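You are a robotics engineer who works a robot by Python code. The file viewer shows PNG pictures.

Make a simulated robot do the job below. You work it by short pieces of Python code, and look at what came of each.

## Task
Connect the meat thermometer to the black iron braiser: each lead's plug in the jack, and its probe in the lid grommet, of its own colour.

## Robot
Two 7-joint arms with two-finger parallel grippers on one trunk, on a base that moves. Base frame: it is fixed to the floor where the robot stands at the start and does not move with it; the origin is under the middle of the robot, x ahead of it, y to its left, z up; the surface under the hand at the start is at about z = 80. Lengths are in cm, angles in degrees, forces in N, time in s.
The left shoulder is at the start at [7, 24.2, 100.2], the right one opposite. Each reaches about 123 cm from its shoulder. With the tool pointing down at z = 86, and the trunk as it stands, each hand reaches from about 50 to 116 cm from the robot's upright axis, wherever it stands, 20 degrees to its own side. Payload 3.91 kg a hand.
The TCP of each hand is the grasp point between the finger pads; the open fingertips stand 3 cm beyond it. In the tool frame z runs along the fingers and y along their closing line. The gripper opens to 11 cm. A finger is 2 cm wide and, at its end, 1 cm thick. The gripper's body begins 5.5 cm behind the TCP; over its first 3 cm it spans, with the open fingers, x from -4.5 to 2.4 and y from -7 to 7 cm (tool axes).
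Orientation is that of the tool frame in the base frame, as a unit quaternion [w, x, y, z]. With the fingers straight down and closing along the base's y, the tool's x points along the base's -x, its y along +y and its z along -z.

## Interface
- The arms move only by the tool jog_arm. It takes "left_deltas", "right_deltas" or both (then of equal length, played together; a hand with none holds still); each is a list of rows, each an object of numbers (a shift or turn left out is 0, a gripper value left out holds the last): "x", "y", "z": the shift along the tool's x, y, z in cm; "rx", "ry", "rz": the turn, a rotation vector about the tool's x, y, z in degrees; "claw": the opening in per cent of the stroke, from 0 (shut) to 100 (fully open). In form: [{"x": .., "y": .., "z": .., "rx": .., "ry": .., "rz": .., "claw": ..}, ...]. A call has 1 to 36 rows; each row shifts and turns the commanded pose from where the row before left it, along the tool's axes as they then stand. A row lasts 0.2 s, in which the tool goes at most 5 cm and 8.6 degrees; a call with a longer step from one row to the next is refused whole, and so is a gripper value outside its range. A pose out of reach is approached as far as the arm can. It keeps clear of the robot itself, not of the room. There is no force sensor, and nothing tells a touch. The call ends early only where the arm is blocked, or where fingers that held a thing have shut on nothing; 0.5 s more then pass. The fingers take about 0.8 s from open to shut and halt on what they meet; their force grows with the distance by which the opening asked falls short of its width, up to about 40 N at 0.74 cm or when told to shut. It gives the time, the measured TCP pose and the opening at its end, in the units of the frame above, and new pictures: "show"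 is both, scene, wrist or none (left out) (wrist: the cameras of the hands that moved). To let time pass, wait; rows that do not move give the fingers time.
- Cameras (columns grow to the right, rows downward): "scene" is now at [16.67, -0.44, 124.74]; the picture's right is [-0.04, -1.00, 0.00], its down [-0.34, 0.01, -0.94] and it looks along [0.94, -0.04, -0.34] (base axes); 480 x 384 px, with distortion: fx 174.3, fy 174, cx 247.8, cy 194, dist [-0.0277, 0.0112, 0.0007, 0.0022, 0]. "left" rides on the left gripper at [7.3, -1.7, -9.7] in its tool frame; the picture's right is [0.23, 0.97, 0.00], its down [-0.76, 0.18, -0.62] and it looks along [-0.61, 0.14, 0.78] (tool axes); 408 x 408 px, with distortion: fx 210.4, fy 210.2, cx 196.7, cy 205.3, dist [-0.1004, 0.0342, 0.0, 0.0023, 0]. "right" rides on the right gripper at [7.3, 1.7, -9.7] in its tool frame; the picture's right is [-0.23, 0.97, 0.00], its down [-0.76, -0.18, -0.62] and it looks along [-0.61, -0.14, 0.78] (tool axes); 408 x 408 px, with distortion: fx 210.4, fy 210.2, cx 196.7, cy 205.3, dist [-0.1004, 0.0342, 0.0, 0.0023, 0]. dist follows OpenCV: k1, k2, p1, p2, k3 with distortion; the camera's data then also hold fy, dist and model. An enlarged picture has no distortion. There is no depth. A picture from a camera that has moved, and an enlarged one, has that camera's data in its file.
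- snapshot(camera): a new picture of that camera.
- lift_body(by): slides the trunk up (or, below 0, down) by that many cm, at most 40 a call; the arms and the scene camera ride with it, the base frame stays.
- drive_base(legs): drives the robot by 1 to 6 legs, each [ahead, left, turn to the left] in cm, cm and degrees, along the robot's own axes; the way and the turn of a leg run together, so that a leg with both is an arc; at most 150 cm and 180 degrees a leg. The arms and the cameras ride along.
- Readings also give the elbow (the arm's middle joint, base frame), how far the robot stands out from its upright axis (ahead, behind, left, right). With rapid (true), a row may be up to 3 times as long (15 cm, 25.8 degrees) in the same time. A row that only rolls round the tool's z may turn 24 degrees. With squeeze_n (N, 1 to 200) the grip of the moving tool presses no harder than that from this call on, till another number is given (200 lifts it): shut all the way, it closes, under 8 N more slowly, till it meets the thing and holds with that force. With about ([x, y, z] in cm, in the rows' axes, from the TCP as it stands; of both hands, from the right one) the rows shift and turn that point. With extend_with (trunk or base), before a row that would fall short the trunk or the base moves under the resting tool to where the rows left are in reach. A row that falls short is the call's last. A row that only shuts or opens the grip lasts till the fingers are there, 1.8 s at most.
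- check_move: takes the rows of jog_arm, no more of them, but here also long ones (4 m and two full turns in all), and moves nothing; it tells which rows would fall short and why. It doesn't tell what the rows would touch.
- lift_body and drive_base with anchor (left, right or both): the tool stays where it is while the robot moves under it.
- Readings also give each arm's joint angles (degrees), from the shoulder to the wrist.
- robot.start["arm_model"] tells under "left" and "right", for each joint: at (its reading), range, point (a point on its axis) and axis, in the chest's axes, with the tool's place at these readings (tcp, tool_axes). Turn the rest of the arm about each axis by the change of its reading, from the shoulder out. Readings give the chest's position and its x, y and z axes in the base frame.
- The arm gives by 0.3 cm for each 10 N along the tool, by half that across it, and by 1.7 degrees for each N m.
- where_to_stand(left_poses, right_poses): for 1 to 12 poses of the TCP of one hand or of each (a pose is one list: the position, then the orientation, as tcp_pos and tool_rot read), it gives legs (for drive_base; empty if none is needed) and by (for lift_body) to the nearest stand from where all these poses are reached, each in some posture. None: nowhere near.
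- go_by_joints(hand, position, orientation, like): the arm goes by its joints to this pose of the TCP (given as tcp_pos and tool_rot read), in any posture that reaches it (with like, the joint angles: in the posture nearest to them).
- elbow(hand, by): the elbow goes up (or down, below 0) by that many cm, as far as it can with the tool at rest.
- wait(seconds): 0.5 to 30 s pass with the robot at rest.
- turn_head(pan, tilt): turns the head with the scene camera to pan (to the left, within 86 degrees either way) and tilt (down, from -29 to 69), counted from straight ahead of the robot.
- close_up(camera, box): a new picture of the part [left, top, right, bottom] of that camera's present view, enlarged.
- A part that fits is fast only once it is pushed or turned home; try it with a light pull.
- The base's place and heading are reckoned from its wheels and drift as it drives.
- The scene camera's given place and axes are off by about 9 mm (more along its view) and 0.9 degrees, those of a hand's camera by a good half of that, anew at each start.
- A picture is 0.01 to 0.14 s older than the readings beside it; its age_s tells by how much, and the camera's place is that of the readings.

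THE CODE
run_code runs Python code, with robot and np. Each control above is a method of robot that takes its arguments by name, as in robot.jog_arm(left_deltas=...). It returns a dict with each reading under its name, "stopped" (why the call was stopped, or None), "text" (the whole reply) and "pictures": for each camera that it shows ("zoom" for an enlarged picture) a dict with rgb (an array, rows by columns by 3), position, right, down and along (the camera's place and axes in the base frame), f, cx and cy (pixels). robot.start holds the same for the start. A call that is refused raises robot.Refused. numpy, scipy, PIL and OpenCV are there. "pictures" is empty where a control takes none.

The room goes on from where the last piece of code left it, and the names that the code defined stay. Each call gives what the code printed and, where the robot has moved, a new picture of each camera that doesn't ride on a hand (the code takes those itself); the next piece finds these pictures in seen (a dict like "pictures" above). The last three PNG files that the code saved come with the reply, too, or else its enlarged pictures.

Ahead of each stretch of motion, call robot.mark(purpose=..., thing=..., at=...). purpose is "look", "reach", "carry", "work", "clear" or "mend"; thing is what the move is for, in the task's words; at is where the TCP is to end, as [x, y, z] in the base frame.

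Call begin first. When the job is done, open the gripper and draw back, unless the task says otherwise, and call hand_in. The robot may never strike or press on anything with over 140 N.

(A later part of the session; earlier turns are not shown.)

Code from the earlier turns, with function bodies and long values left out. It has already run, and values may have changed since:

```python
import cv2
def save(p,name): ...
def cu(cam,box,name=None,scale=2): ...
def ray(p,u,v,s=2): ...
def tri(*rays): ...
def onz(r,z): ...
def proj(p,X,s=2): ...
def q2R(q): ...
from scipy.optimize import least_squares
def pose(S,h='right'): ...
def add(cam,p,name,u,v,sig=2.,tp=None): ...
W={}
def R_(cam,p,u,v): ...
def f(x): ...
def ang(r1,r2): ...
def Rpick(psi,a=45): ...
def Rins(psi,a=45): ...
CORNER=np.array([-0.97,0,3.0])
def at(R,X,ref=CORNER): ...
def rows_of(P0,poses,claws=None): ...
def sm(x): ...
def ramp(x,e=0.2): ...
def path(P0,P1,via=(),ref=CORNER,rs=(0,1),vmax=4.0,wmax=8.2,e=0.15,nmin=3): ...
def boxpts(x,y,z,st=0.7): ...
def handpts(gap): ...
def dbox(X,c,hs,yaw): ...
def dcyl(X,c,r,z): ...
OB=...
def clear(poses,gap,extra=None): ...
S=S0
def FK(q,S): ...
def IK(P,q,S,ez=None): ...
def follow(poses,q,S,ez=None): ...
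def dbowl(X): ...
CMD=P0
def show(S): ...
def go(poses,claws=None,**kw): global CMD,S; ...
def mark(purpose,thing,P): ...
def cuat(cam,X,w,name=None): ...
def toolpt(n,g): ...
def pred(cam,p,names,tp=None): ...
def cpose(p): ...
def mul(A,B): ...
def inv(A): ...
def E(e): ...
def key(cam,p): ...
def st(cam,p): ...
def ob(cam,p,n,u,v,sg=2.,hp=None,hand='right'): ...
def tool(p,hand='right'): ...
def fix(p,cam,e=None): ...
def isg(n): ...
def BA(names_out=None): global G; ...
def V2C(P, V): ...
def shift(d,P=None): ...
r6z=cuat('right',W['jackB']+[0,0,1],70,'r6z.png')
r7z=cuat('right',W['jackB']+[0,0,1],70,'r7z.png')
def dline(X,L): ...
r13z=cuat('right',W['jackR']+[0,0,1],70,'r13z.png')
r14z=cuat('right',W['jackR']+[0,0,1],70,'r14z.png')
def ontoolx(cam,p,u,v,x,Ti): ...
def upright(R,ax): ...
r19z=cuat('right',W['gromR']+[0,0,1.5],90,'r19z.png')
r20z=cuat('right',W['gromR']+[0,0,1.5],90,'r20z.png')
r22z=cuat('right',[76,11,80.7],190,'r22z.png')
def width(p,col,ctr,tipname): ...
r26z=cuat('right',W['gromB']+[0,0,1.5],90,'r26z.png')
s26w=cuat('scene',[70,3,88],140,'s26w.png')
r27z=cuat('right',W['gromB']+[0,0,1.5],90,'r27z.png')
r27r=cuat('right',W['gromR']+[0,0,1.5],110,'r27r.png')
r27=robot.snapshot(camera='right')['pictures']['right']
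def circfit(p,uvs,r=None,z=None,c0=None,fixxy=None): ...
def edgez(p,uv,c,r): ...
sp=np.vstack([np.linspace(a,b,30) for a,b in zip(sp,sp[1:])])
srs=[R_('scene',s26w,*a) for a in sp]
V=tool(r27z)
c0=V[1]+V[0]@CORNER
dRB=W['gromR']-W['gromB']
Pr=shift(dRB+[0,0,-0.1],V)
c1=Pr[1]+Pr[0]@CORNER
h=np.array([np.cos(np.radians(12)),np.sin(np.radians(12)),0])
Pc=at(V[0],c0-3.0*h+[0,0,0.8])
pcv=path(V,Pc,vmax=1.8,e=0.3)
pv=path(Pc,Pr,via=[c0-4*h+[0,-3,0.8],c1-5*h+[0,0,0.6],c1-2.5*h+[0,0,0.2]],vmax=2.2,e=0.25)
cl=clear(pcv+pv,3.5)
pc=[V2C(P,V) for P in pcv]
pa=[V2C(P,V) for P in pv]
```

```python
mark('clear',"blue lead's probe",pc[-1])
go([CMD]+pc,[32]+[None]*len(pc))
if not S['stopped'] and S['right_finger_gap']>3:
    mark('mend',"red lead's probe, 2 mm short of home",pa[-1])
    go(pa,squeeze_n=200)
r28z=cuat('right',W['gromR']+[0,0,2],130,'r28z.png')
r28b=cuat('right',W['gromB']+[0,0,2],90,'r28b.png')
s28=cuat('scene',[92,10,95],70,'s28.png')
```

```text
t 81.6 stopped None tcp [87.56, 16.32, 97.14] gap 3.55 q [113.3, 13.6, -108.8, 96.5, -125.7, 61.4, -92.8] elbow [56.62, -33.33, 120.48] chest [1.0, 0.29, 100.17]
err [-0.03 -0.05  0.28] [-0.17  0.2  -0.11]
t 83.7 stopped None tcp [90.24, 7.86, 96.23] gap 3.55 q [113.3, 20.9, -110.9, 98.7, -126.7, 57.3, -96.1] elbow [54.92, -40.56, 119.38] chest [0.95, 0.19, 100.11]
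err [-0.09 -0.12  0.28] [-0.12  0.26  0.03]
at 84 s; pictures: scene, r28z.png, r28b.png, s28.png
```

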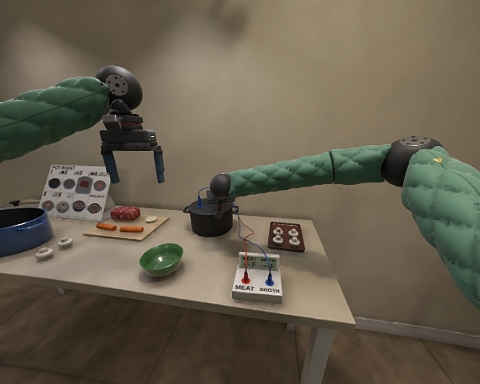

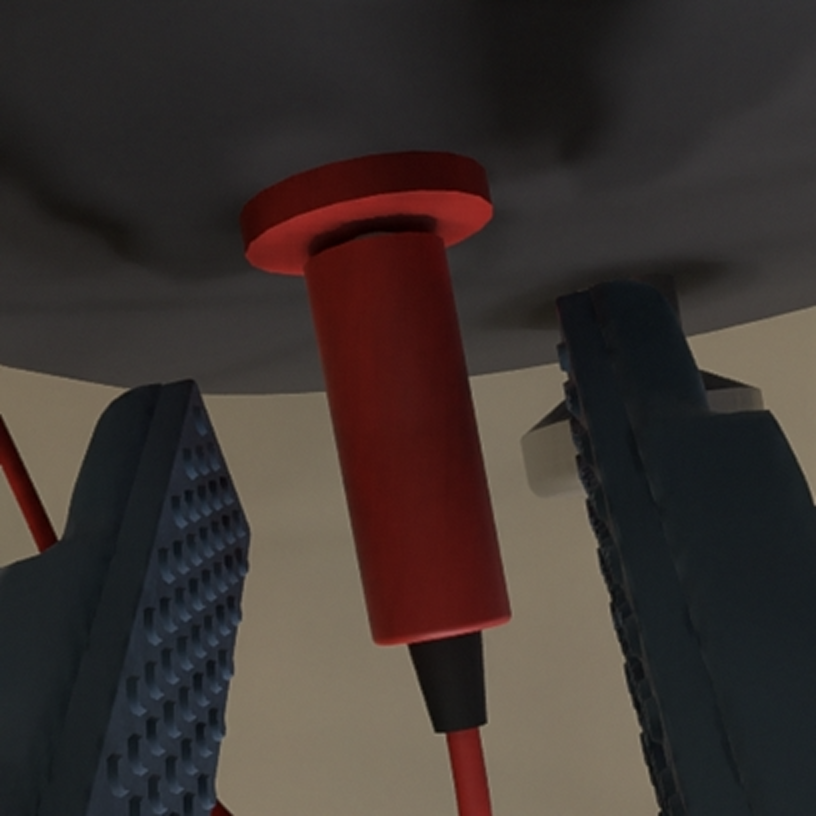

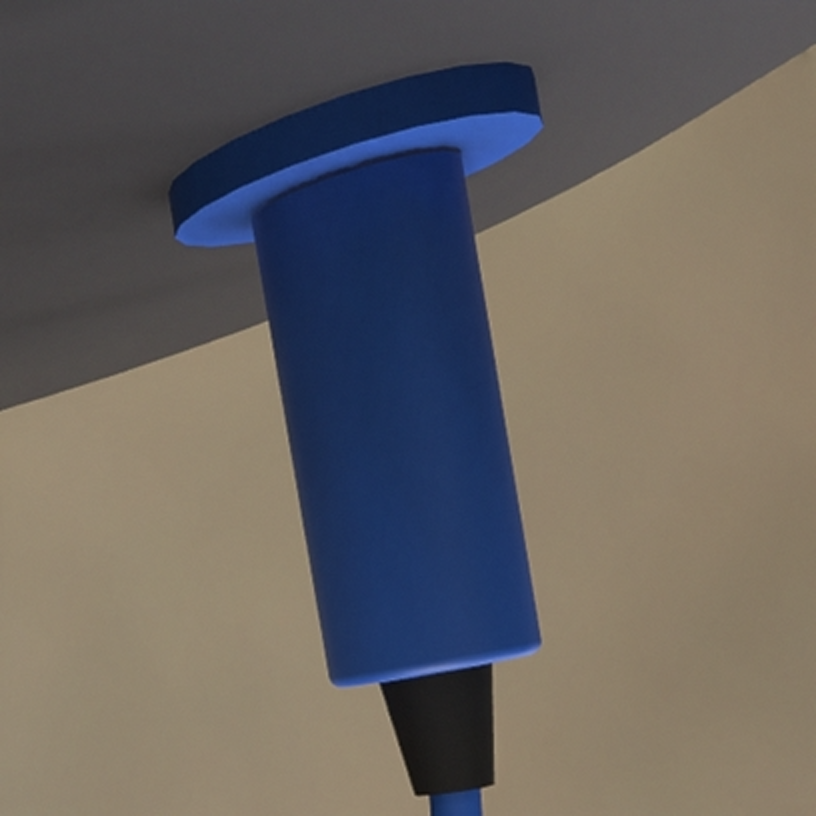

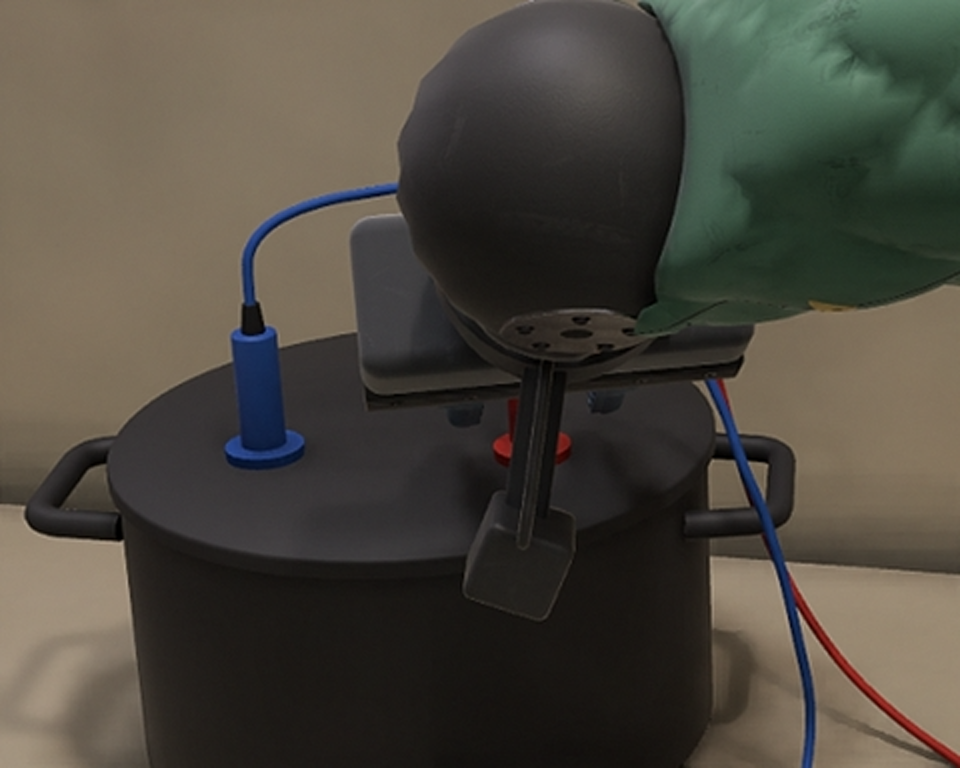

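```python
def intool(p,uv):
    Ti=inv(tool(p));o,d=R_('right',p,*uv);o=Ti[0]@o+Ti[1];d=Ti[0]@d
    a=W['t4b_tip']-W['t4_cable'];n=np.array([a[2],0,-a[0]]);return o+d*((W['t4_cable']-o)@n)/(d@n)
ys=[intool(r28z,a) for a in [(376,252),(441,626),(461,728)]];yb=[intool(r26z,a) for a in [(375,203)]]+[intool(r22z,(469,741))]
print(ys,yb)
dy=float(np.mean([ys[0][1],ys[1][1]])-np.mean([y[1] for y in yb]));print(dy)
assert abs(dy)<0.35
P=shift(CMD[0][:,1]*dy)
mark('mend',"press the red probe home",shift([0,0,-0.95],P))
go([P,P],[22,0])
z0=S['right_tcp_pos'][2]
go([shift([0,0,-z]) for z in (0.25,0.55,0.8,0.95)])
print('went',z0-S['right_tcp_pos'][2])
r29z=cuat('right',W['gromR']+[0,0,1.5],90,'r29z.png')
r29g=cuat('right',W['gromR']+[0,0,0.1],50,'r29g.png')
```

```text
[array([1.47, 0.17, 3.9 ]), array([-1.71,  0.1 ,  1.64]), array([-2.59,  0.1 ,  1.01])] [array([1.28, 0.03, 3.77]), array([-2.8 , -0.02,  0.85])]
0.12614670006386441
t 84.4 stopped None tcp [90.24, 7.9, 96.14] gap 1.28 q [113.2, 20.8, -110.8, 98.8, -127.3, 57.3, -95.7] elbow [55.12, -40.22, 119.32] chest [0.95, 0.2, 100.11]
err [-0.06 -0.2   0.19] [-0.04  0.01 -0.07]
t 85.4 stopped None tcp [90.17, 8.02, 95.95] gap 1.27 q [112.8, 20.8, -110.8, 98.8, -128.2, 57.3, -95.1] elbow [55.22, -40.36, 118.9] chest [0.8, 0.27, 100.1]
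err [-0.13 -0.08  0.95] [ 0.16 -0.49 -0.12]
went 0.18999999999999773
at 85 s; pictures: scene, r29z.png, r29g.png
```

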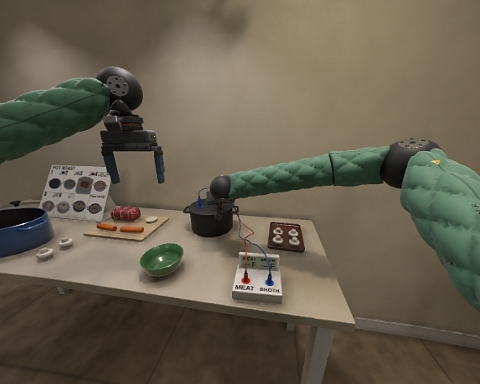

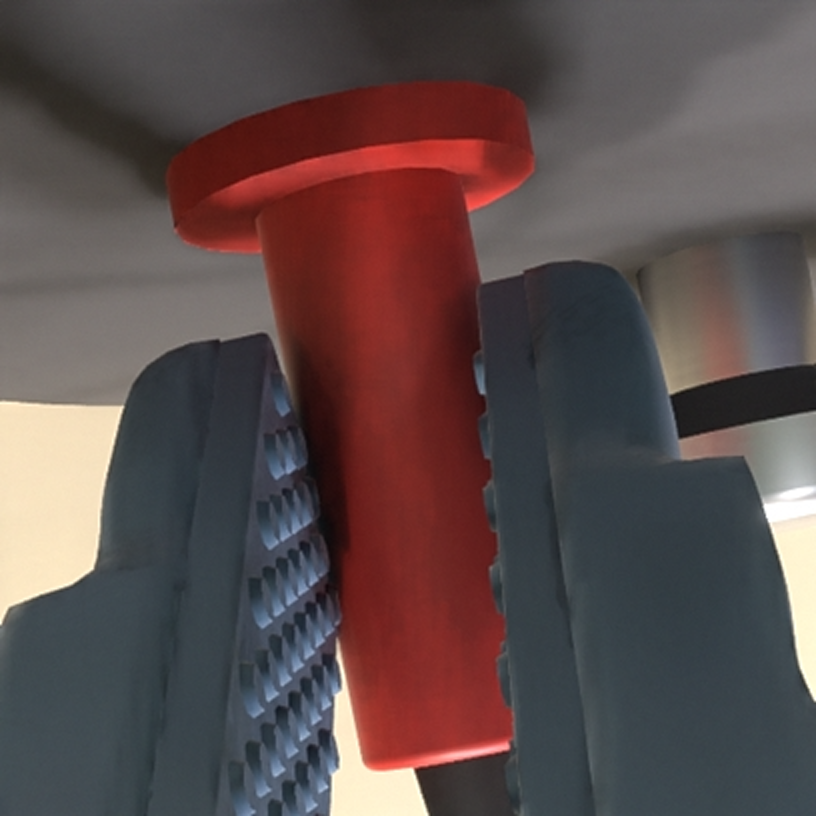

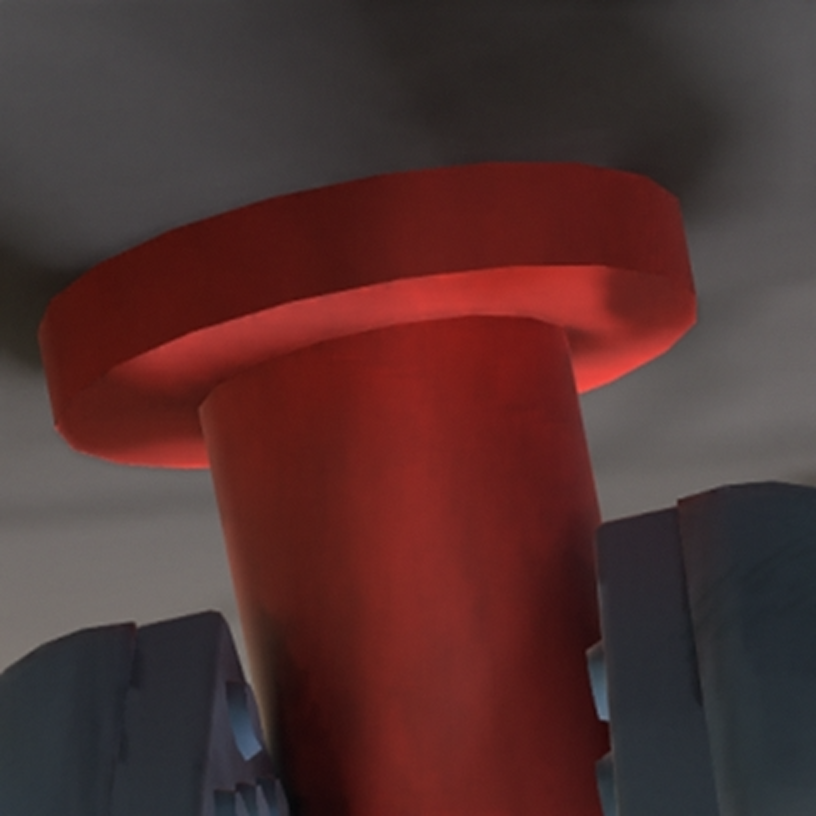

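```python
mark('work',"light pull on the red probe",shift([0,0,1.1]))
go([shift([0,0,0.4]),shift([0,0,0.72])])
go([CMD,shift([0,0,0.1]),shift([0,0,0.27]),shift([0,0,0.38])],squeeze_n=1.5)
r30z=cuat('right',W['gromR']+[0,0,1.5],90,'r30z.png')
r30g=cuat('right',W['gromR']+[0,0,0.1],50,'r30g.png')
r30b=cuat('right',W['gromB']+[0,0,0.1],50,'r30b.png')
```

```text
t 86.0 stopped None tcp [90.2, 8.02, 95.97] gap 1.27 q [112.9, 20.9, -110.8, 98.7, -127.7, 57.2, -95.5] elbow [55.22, -40.36, 118.9] chest [0.92, 0.23, 100.01]
err [-0.1  -0.08  0.25] [ 0.17 -0.13  0.04]
t 87.3 stopped None tcp [90.36, 7.92, 96.32] gap 1.47 q [113.2, 20.8, -110.7, 98.6, -126.8, 57.5, -96.0] elbow [55.04, -40.11, 119.15] chest [0.97, 0.22, 100.04]
err [ 0.06 -0.18  0.22] [-0.05  0.11 -0.06]
at 87 s; pictures: scene, r30z.png, r30g.png, r30b.png
```

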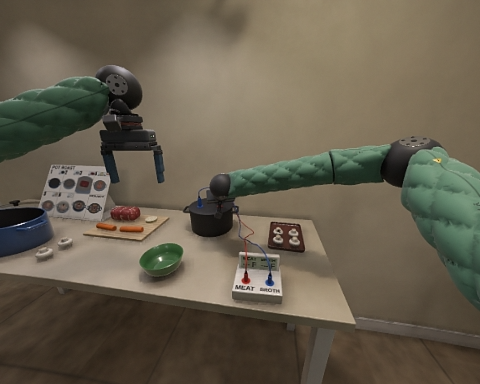

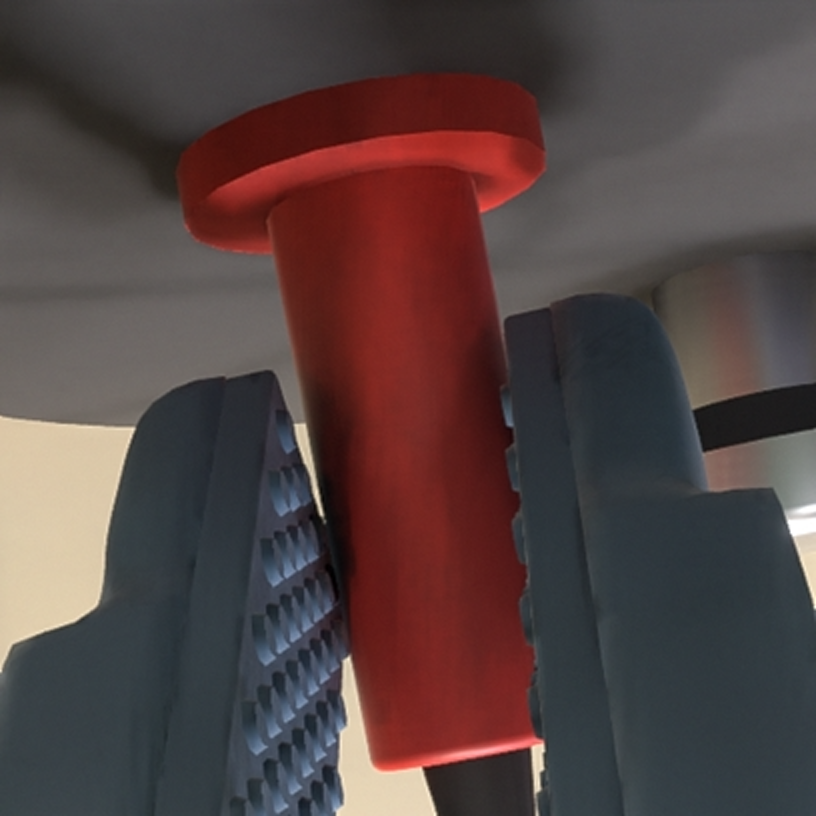

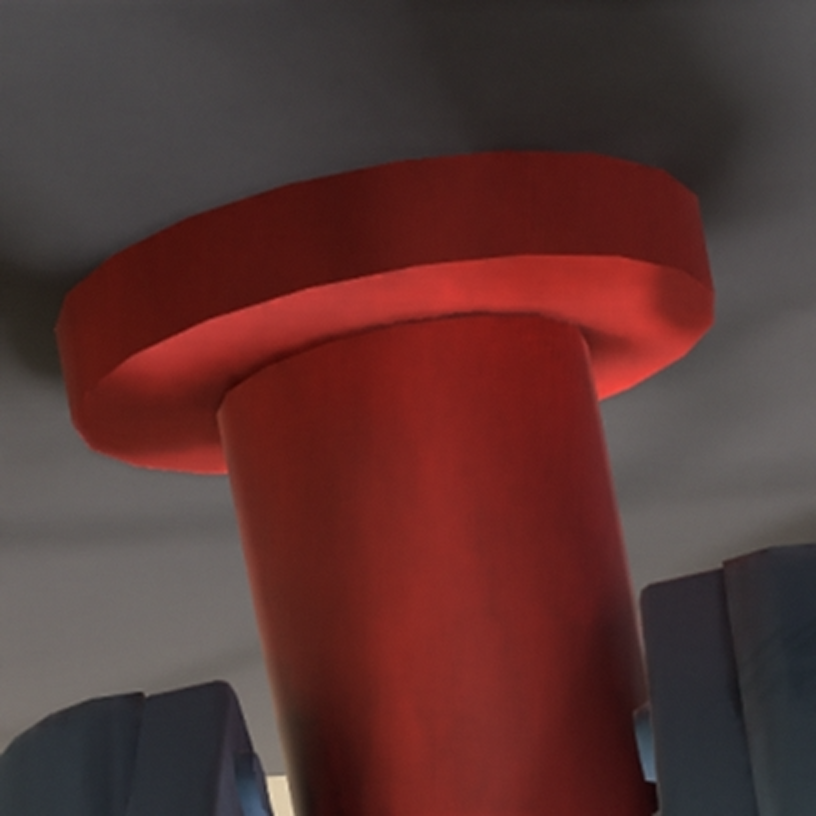

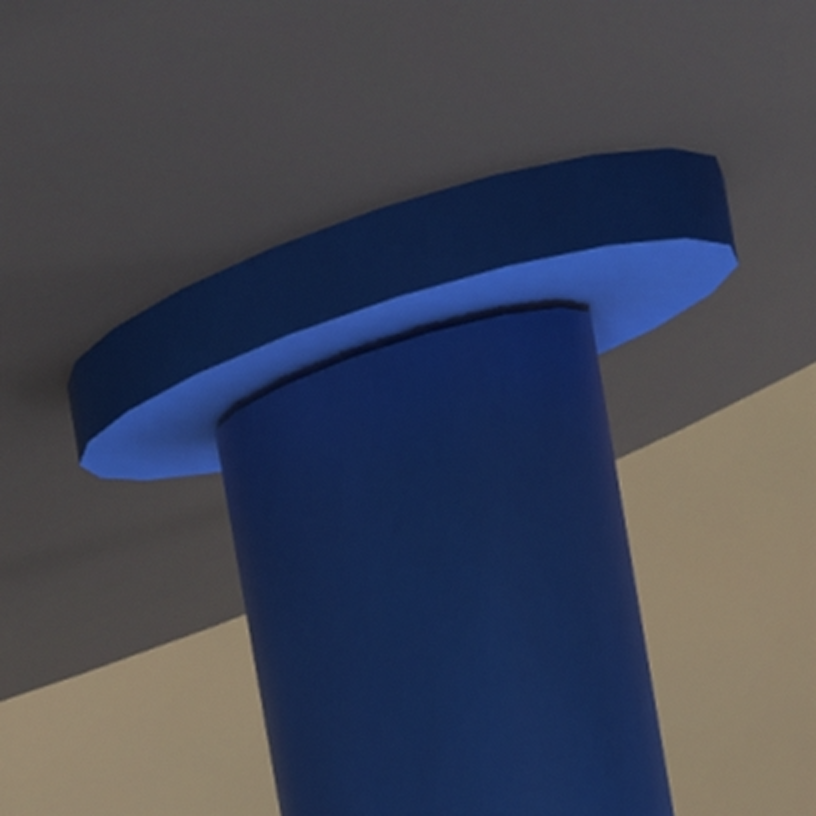

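```python
V=tool(r30z);c0=V[1]+V[0]@CORNER
Pe=at(V[0],[81,-1,111])
pv=path(V,Pe,via=[c0-4.5*h+[0,0,2],c0-9*h+[0,0,8]],vmax=3.5,e=0.3)
claws=[None]*3+list(np.linspace(45,100,len(pv)-3))
cl=clear(pv,[3.5]*3+[c*.11 for c in claws[3:]]);print(len(pv),cl)
pa=[V2C(P,V) for P in pv]
txt=robot.check_move(right_deltas=rows_of(CMD,pa))['text'];print(txt)
if 'every row' in txt and cl['lefthand'][0]>4:
    mark('clear',"red lead's probe",pa[-1])
    go([CMD]+pa,[32]+claws)
    fA=cu('scene',[160,175,330,311],'fA.png')
    fB=cuat('scene',[93,11,94],60,'fB.png')
    fC=cu('scene',[218,243,298,307],'fC.png')
```

```text
10 {'table': (12.98, 'cam', 0), 'bowl': (14.04, 'cam', 0), 'therm': (15.45, 'cam', 1), 'disp': (11.8, 'cam', 1), 'pot': (1.6, 'finger', 0), 'tray': (19.52, 'cam', 0), 'lefthand': (11.33, 'wrist', 2), 'bluelead': (15.07, 'cam', 4), 'redlead': (1.74, 'finger', 0), 'redprobe': (1.0, 'finger', 0), 'blueprobe': (5.58, 'finger', 0)}
every row is in reach
t 90.1 stopped None tcp [77.7, -1.46, 112.14] gap 10.94 q [127.4, 34.2, -106.5, 114.6, -114.0, 63.8, -101.6] elbow [44.64, -51.48, 127.88] chest [0.87, 0.07, 99.96]
err [-0.13  0.12  0.34] [-0.2  -0.06  0.25]
at 90 s; pictures: scene, fA.png, fB.png, fC.png
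```

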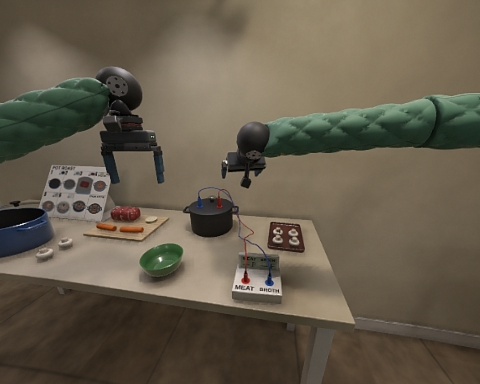

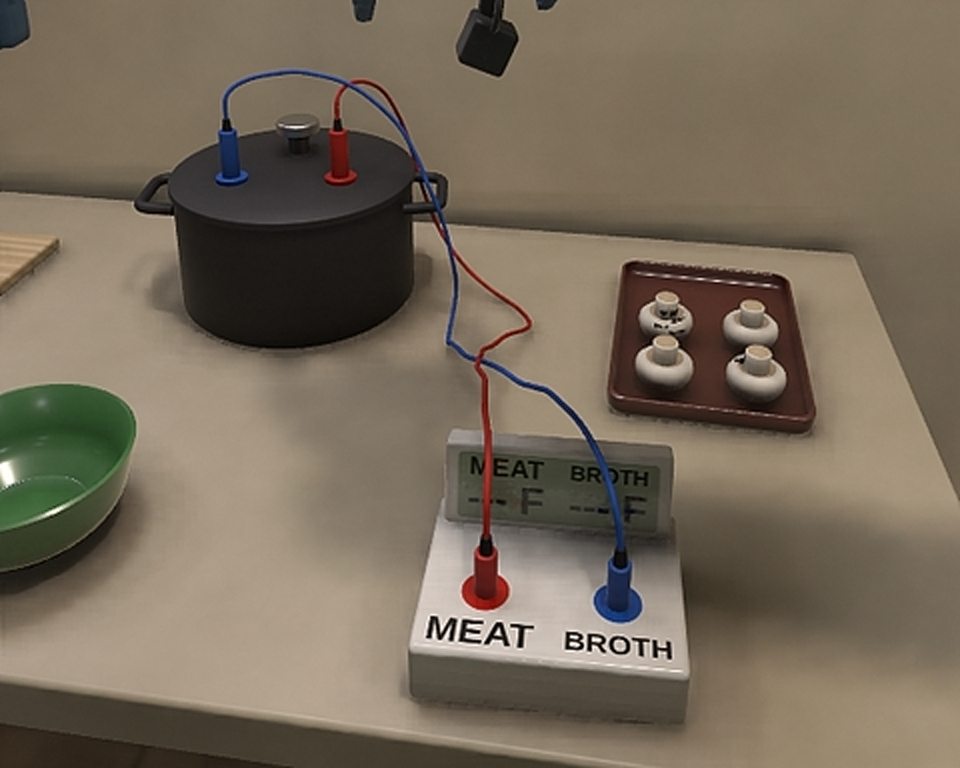

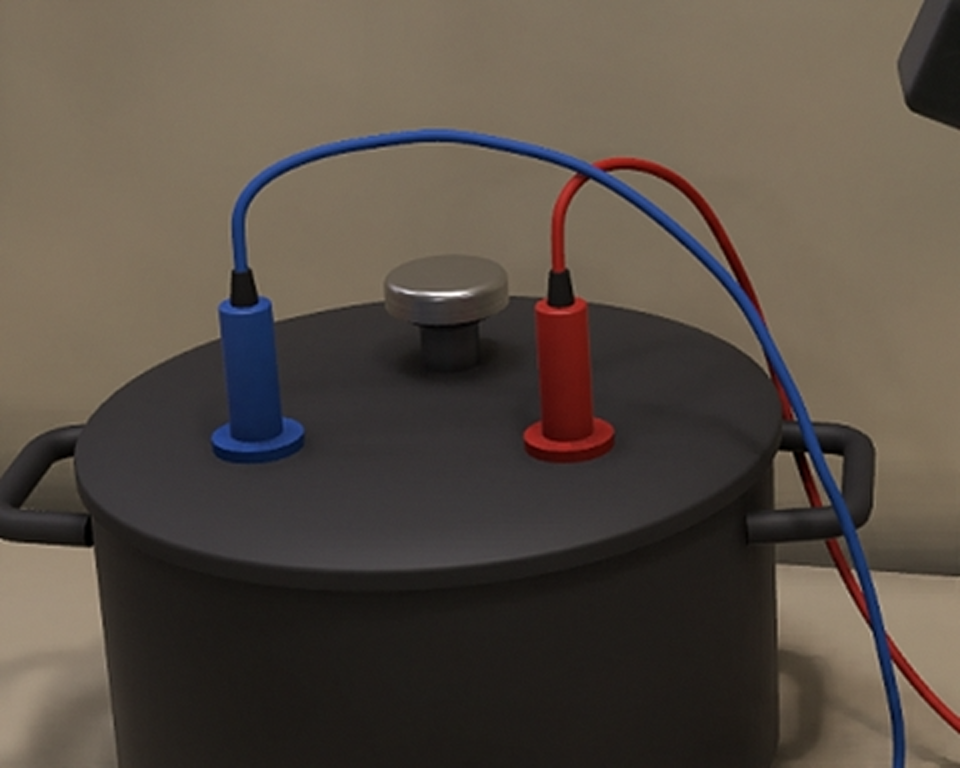

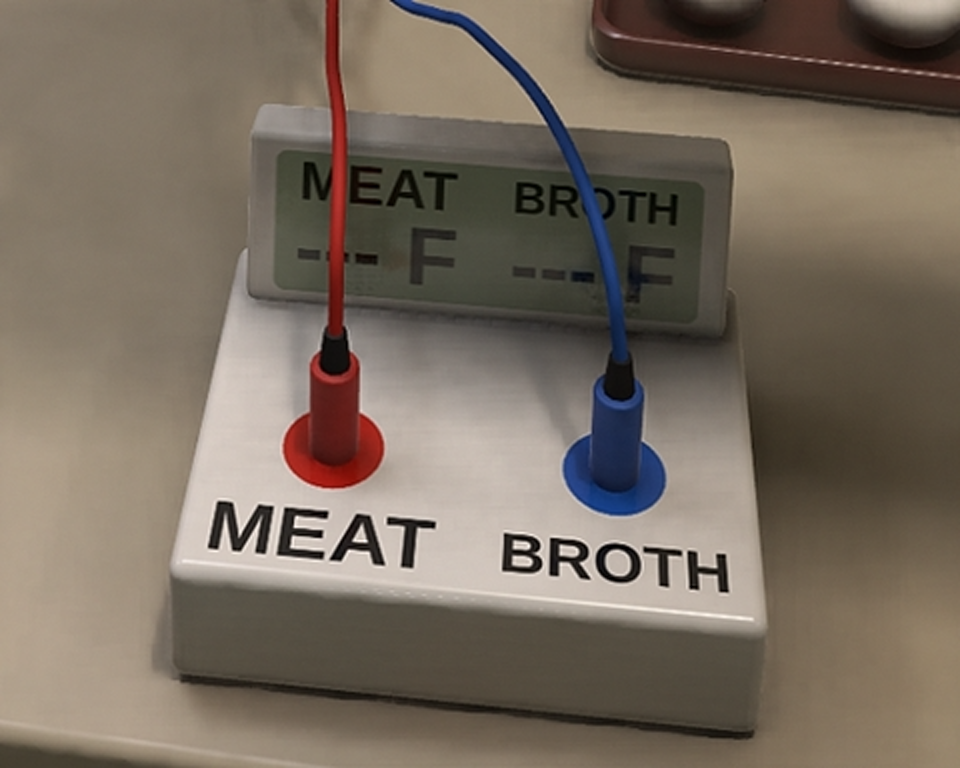

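Request:
hand_in()

```text
Handed in.
```

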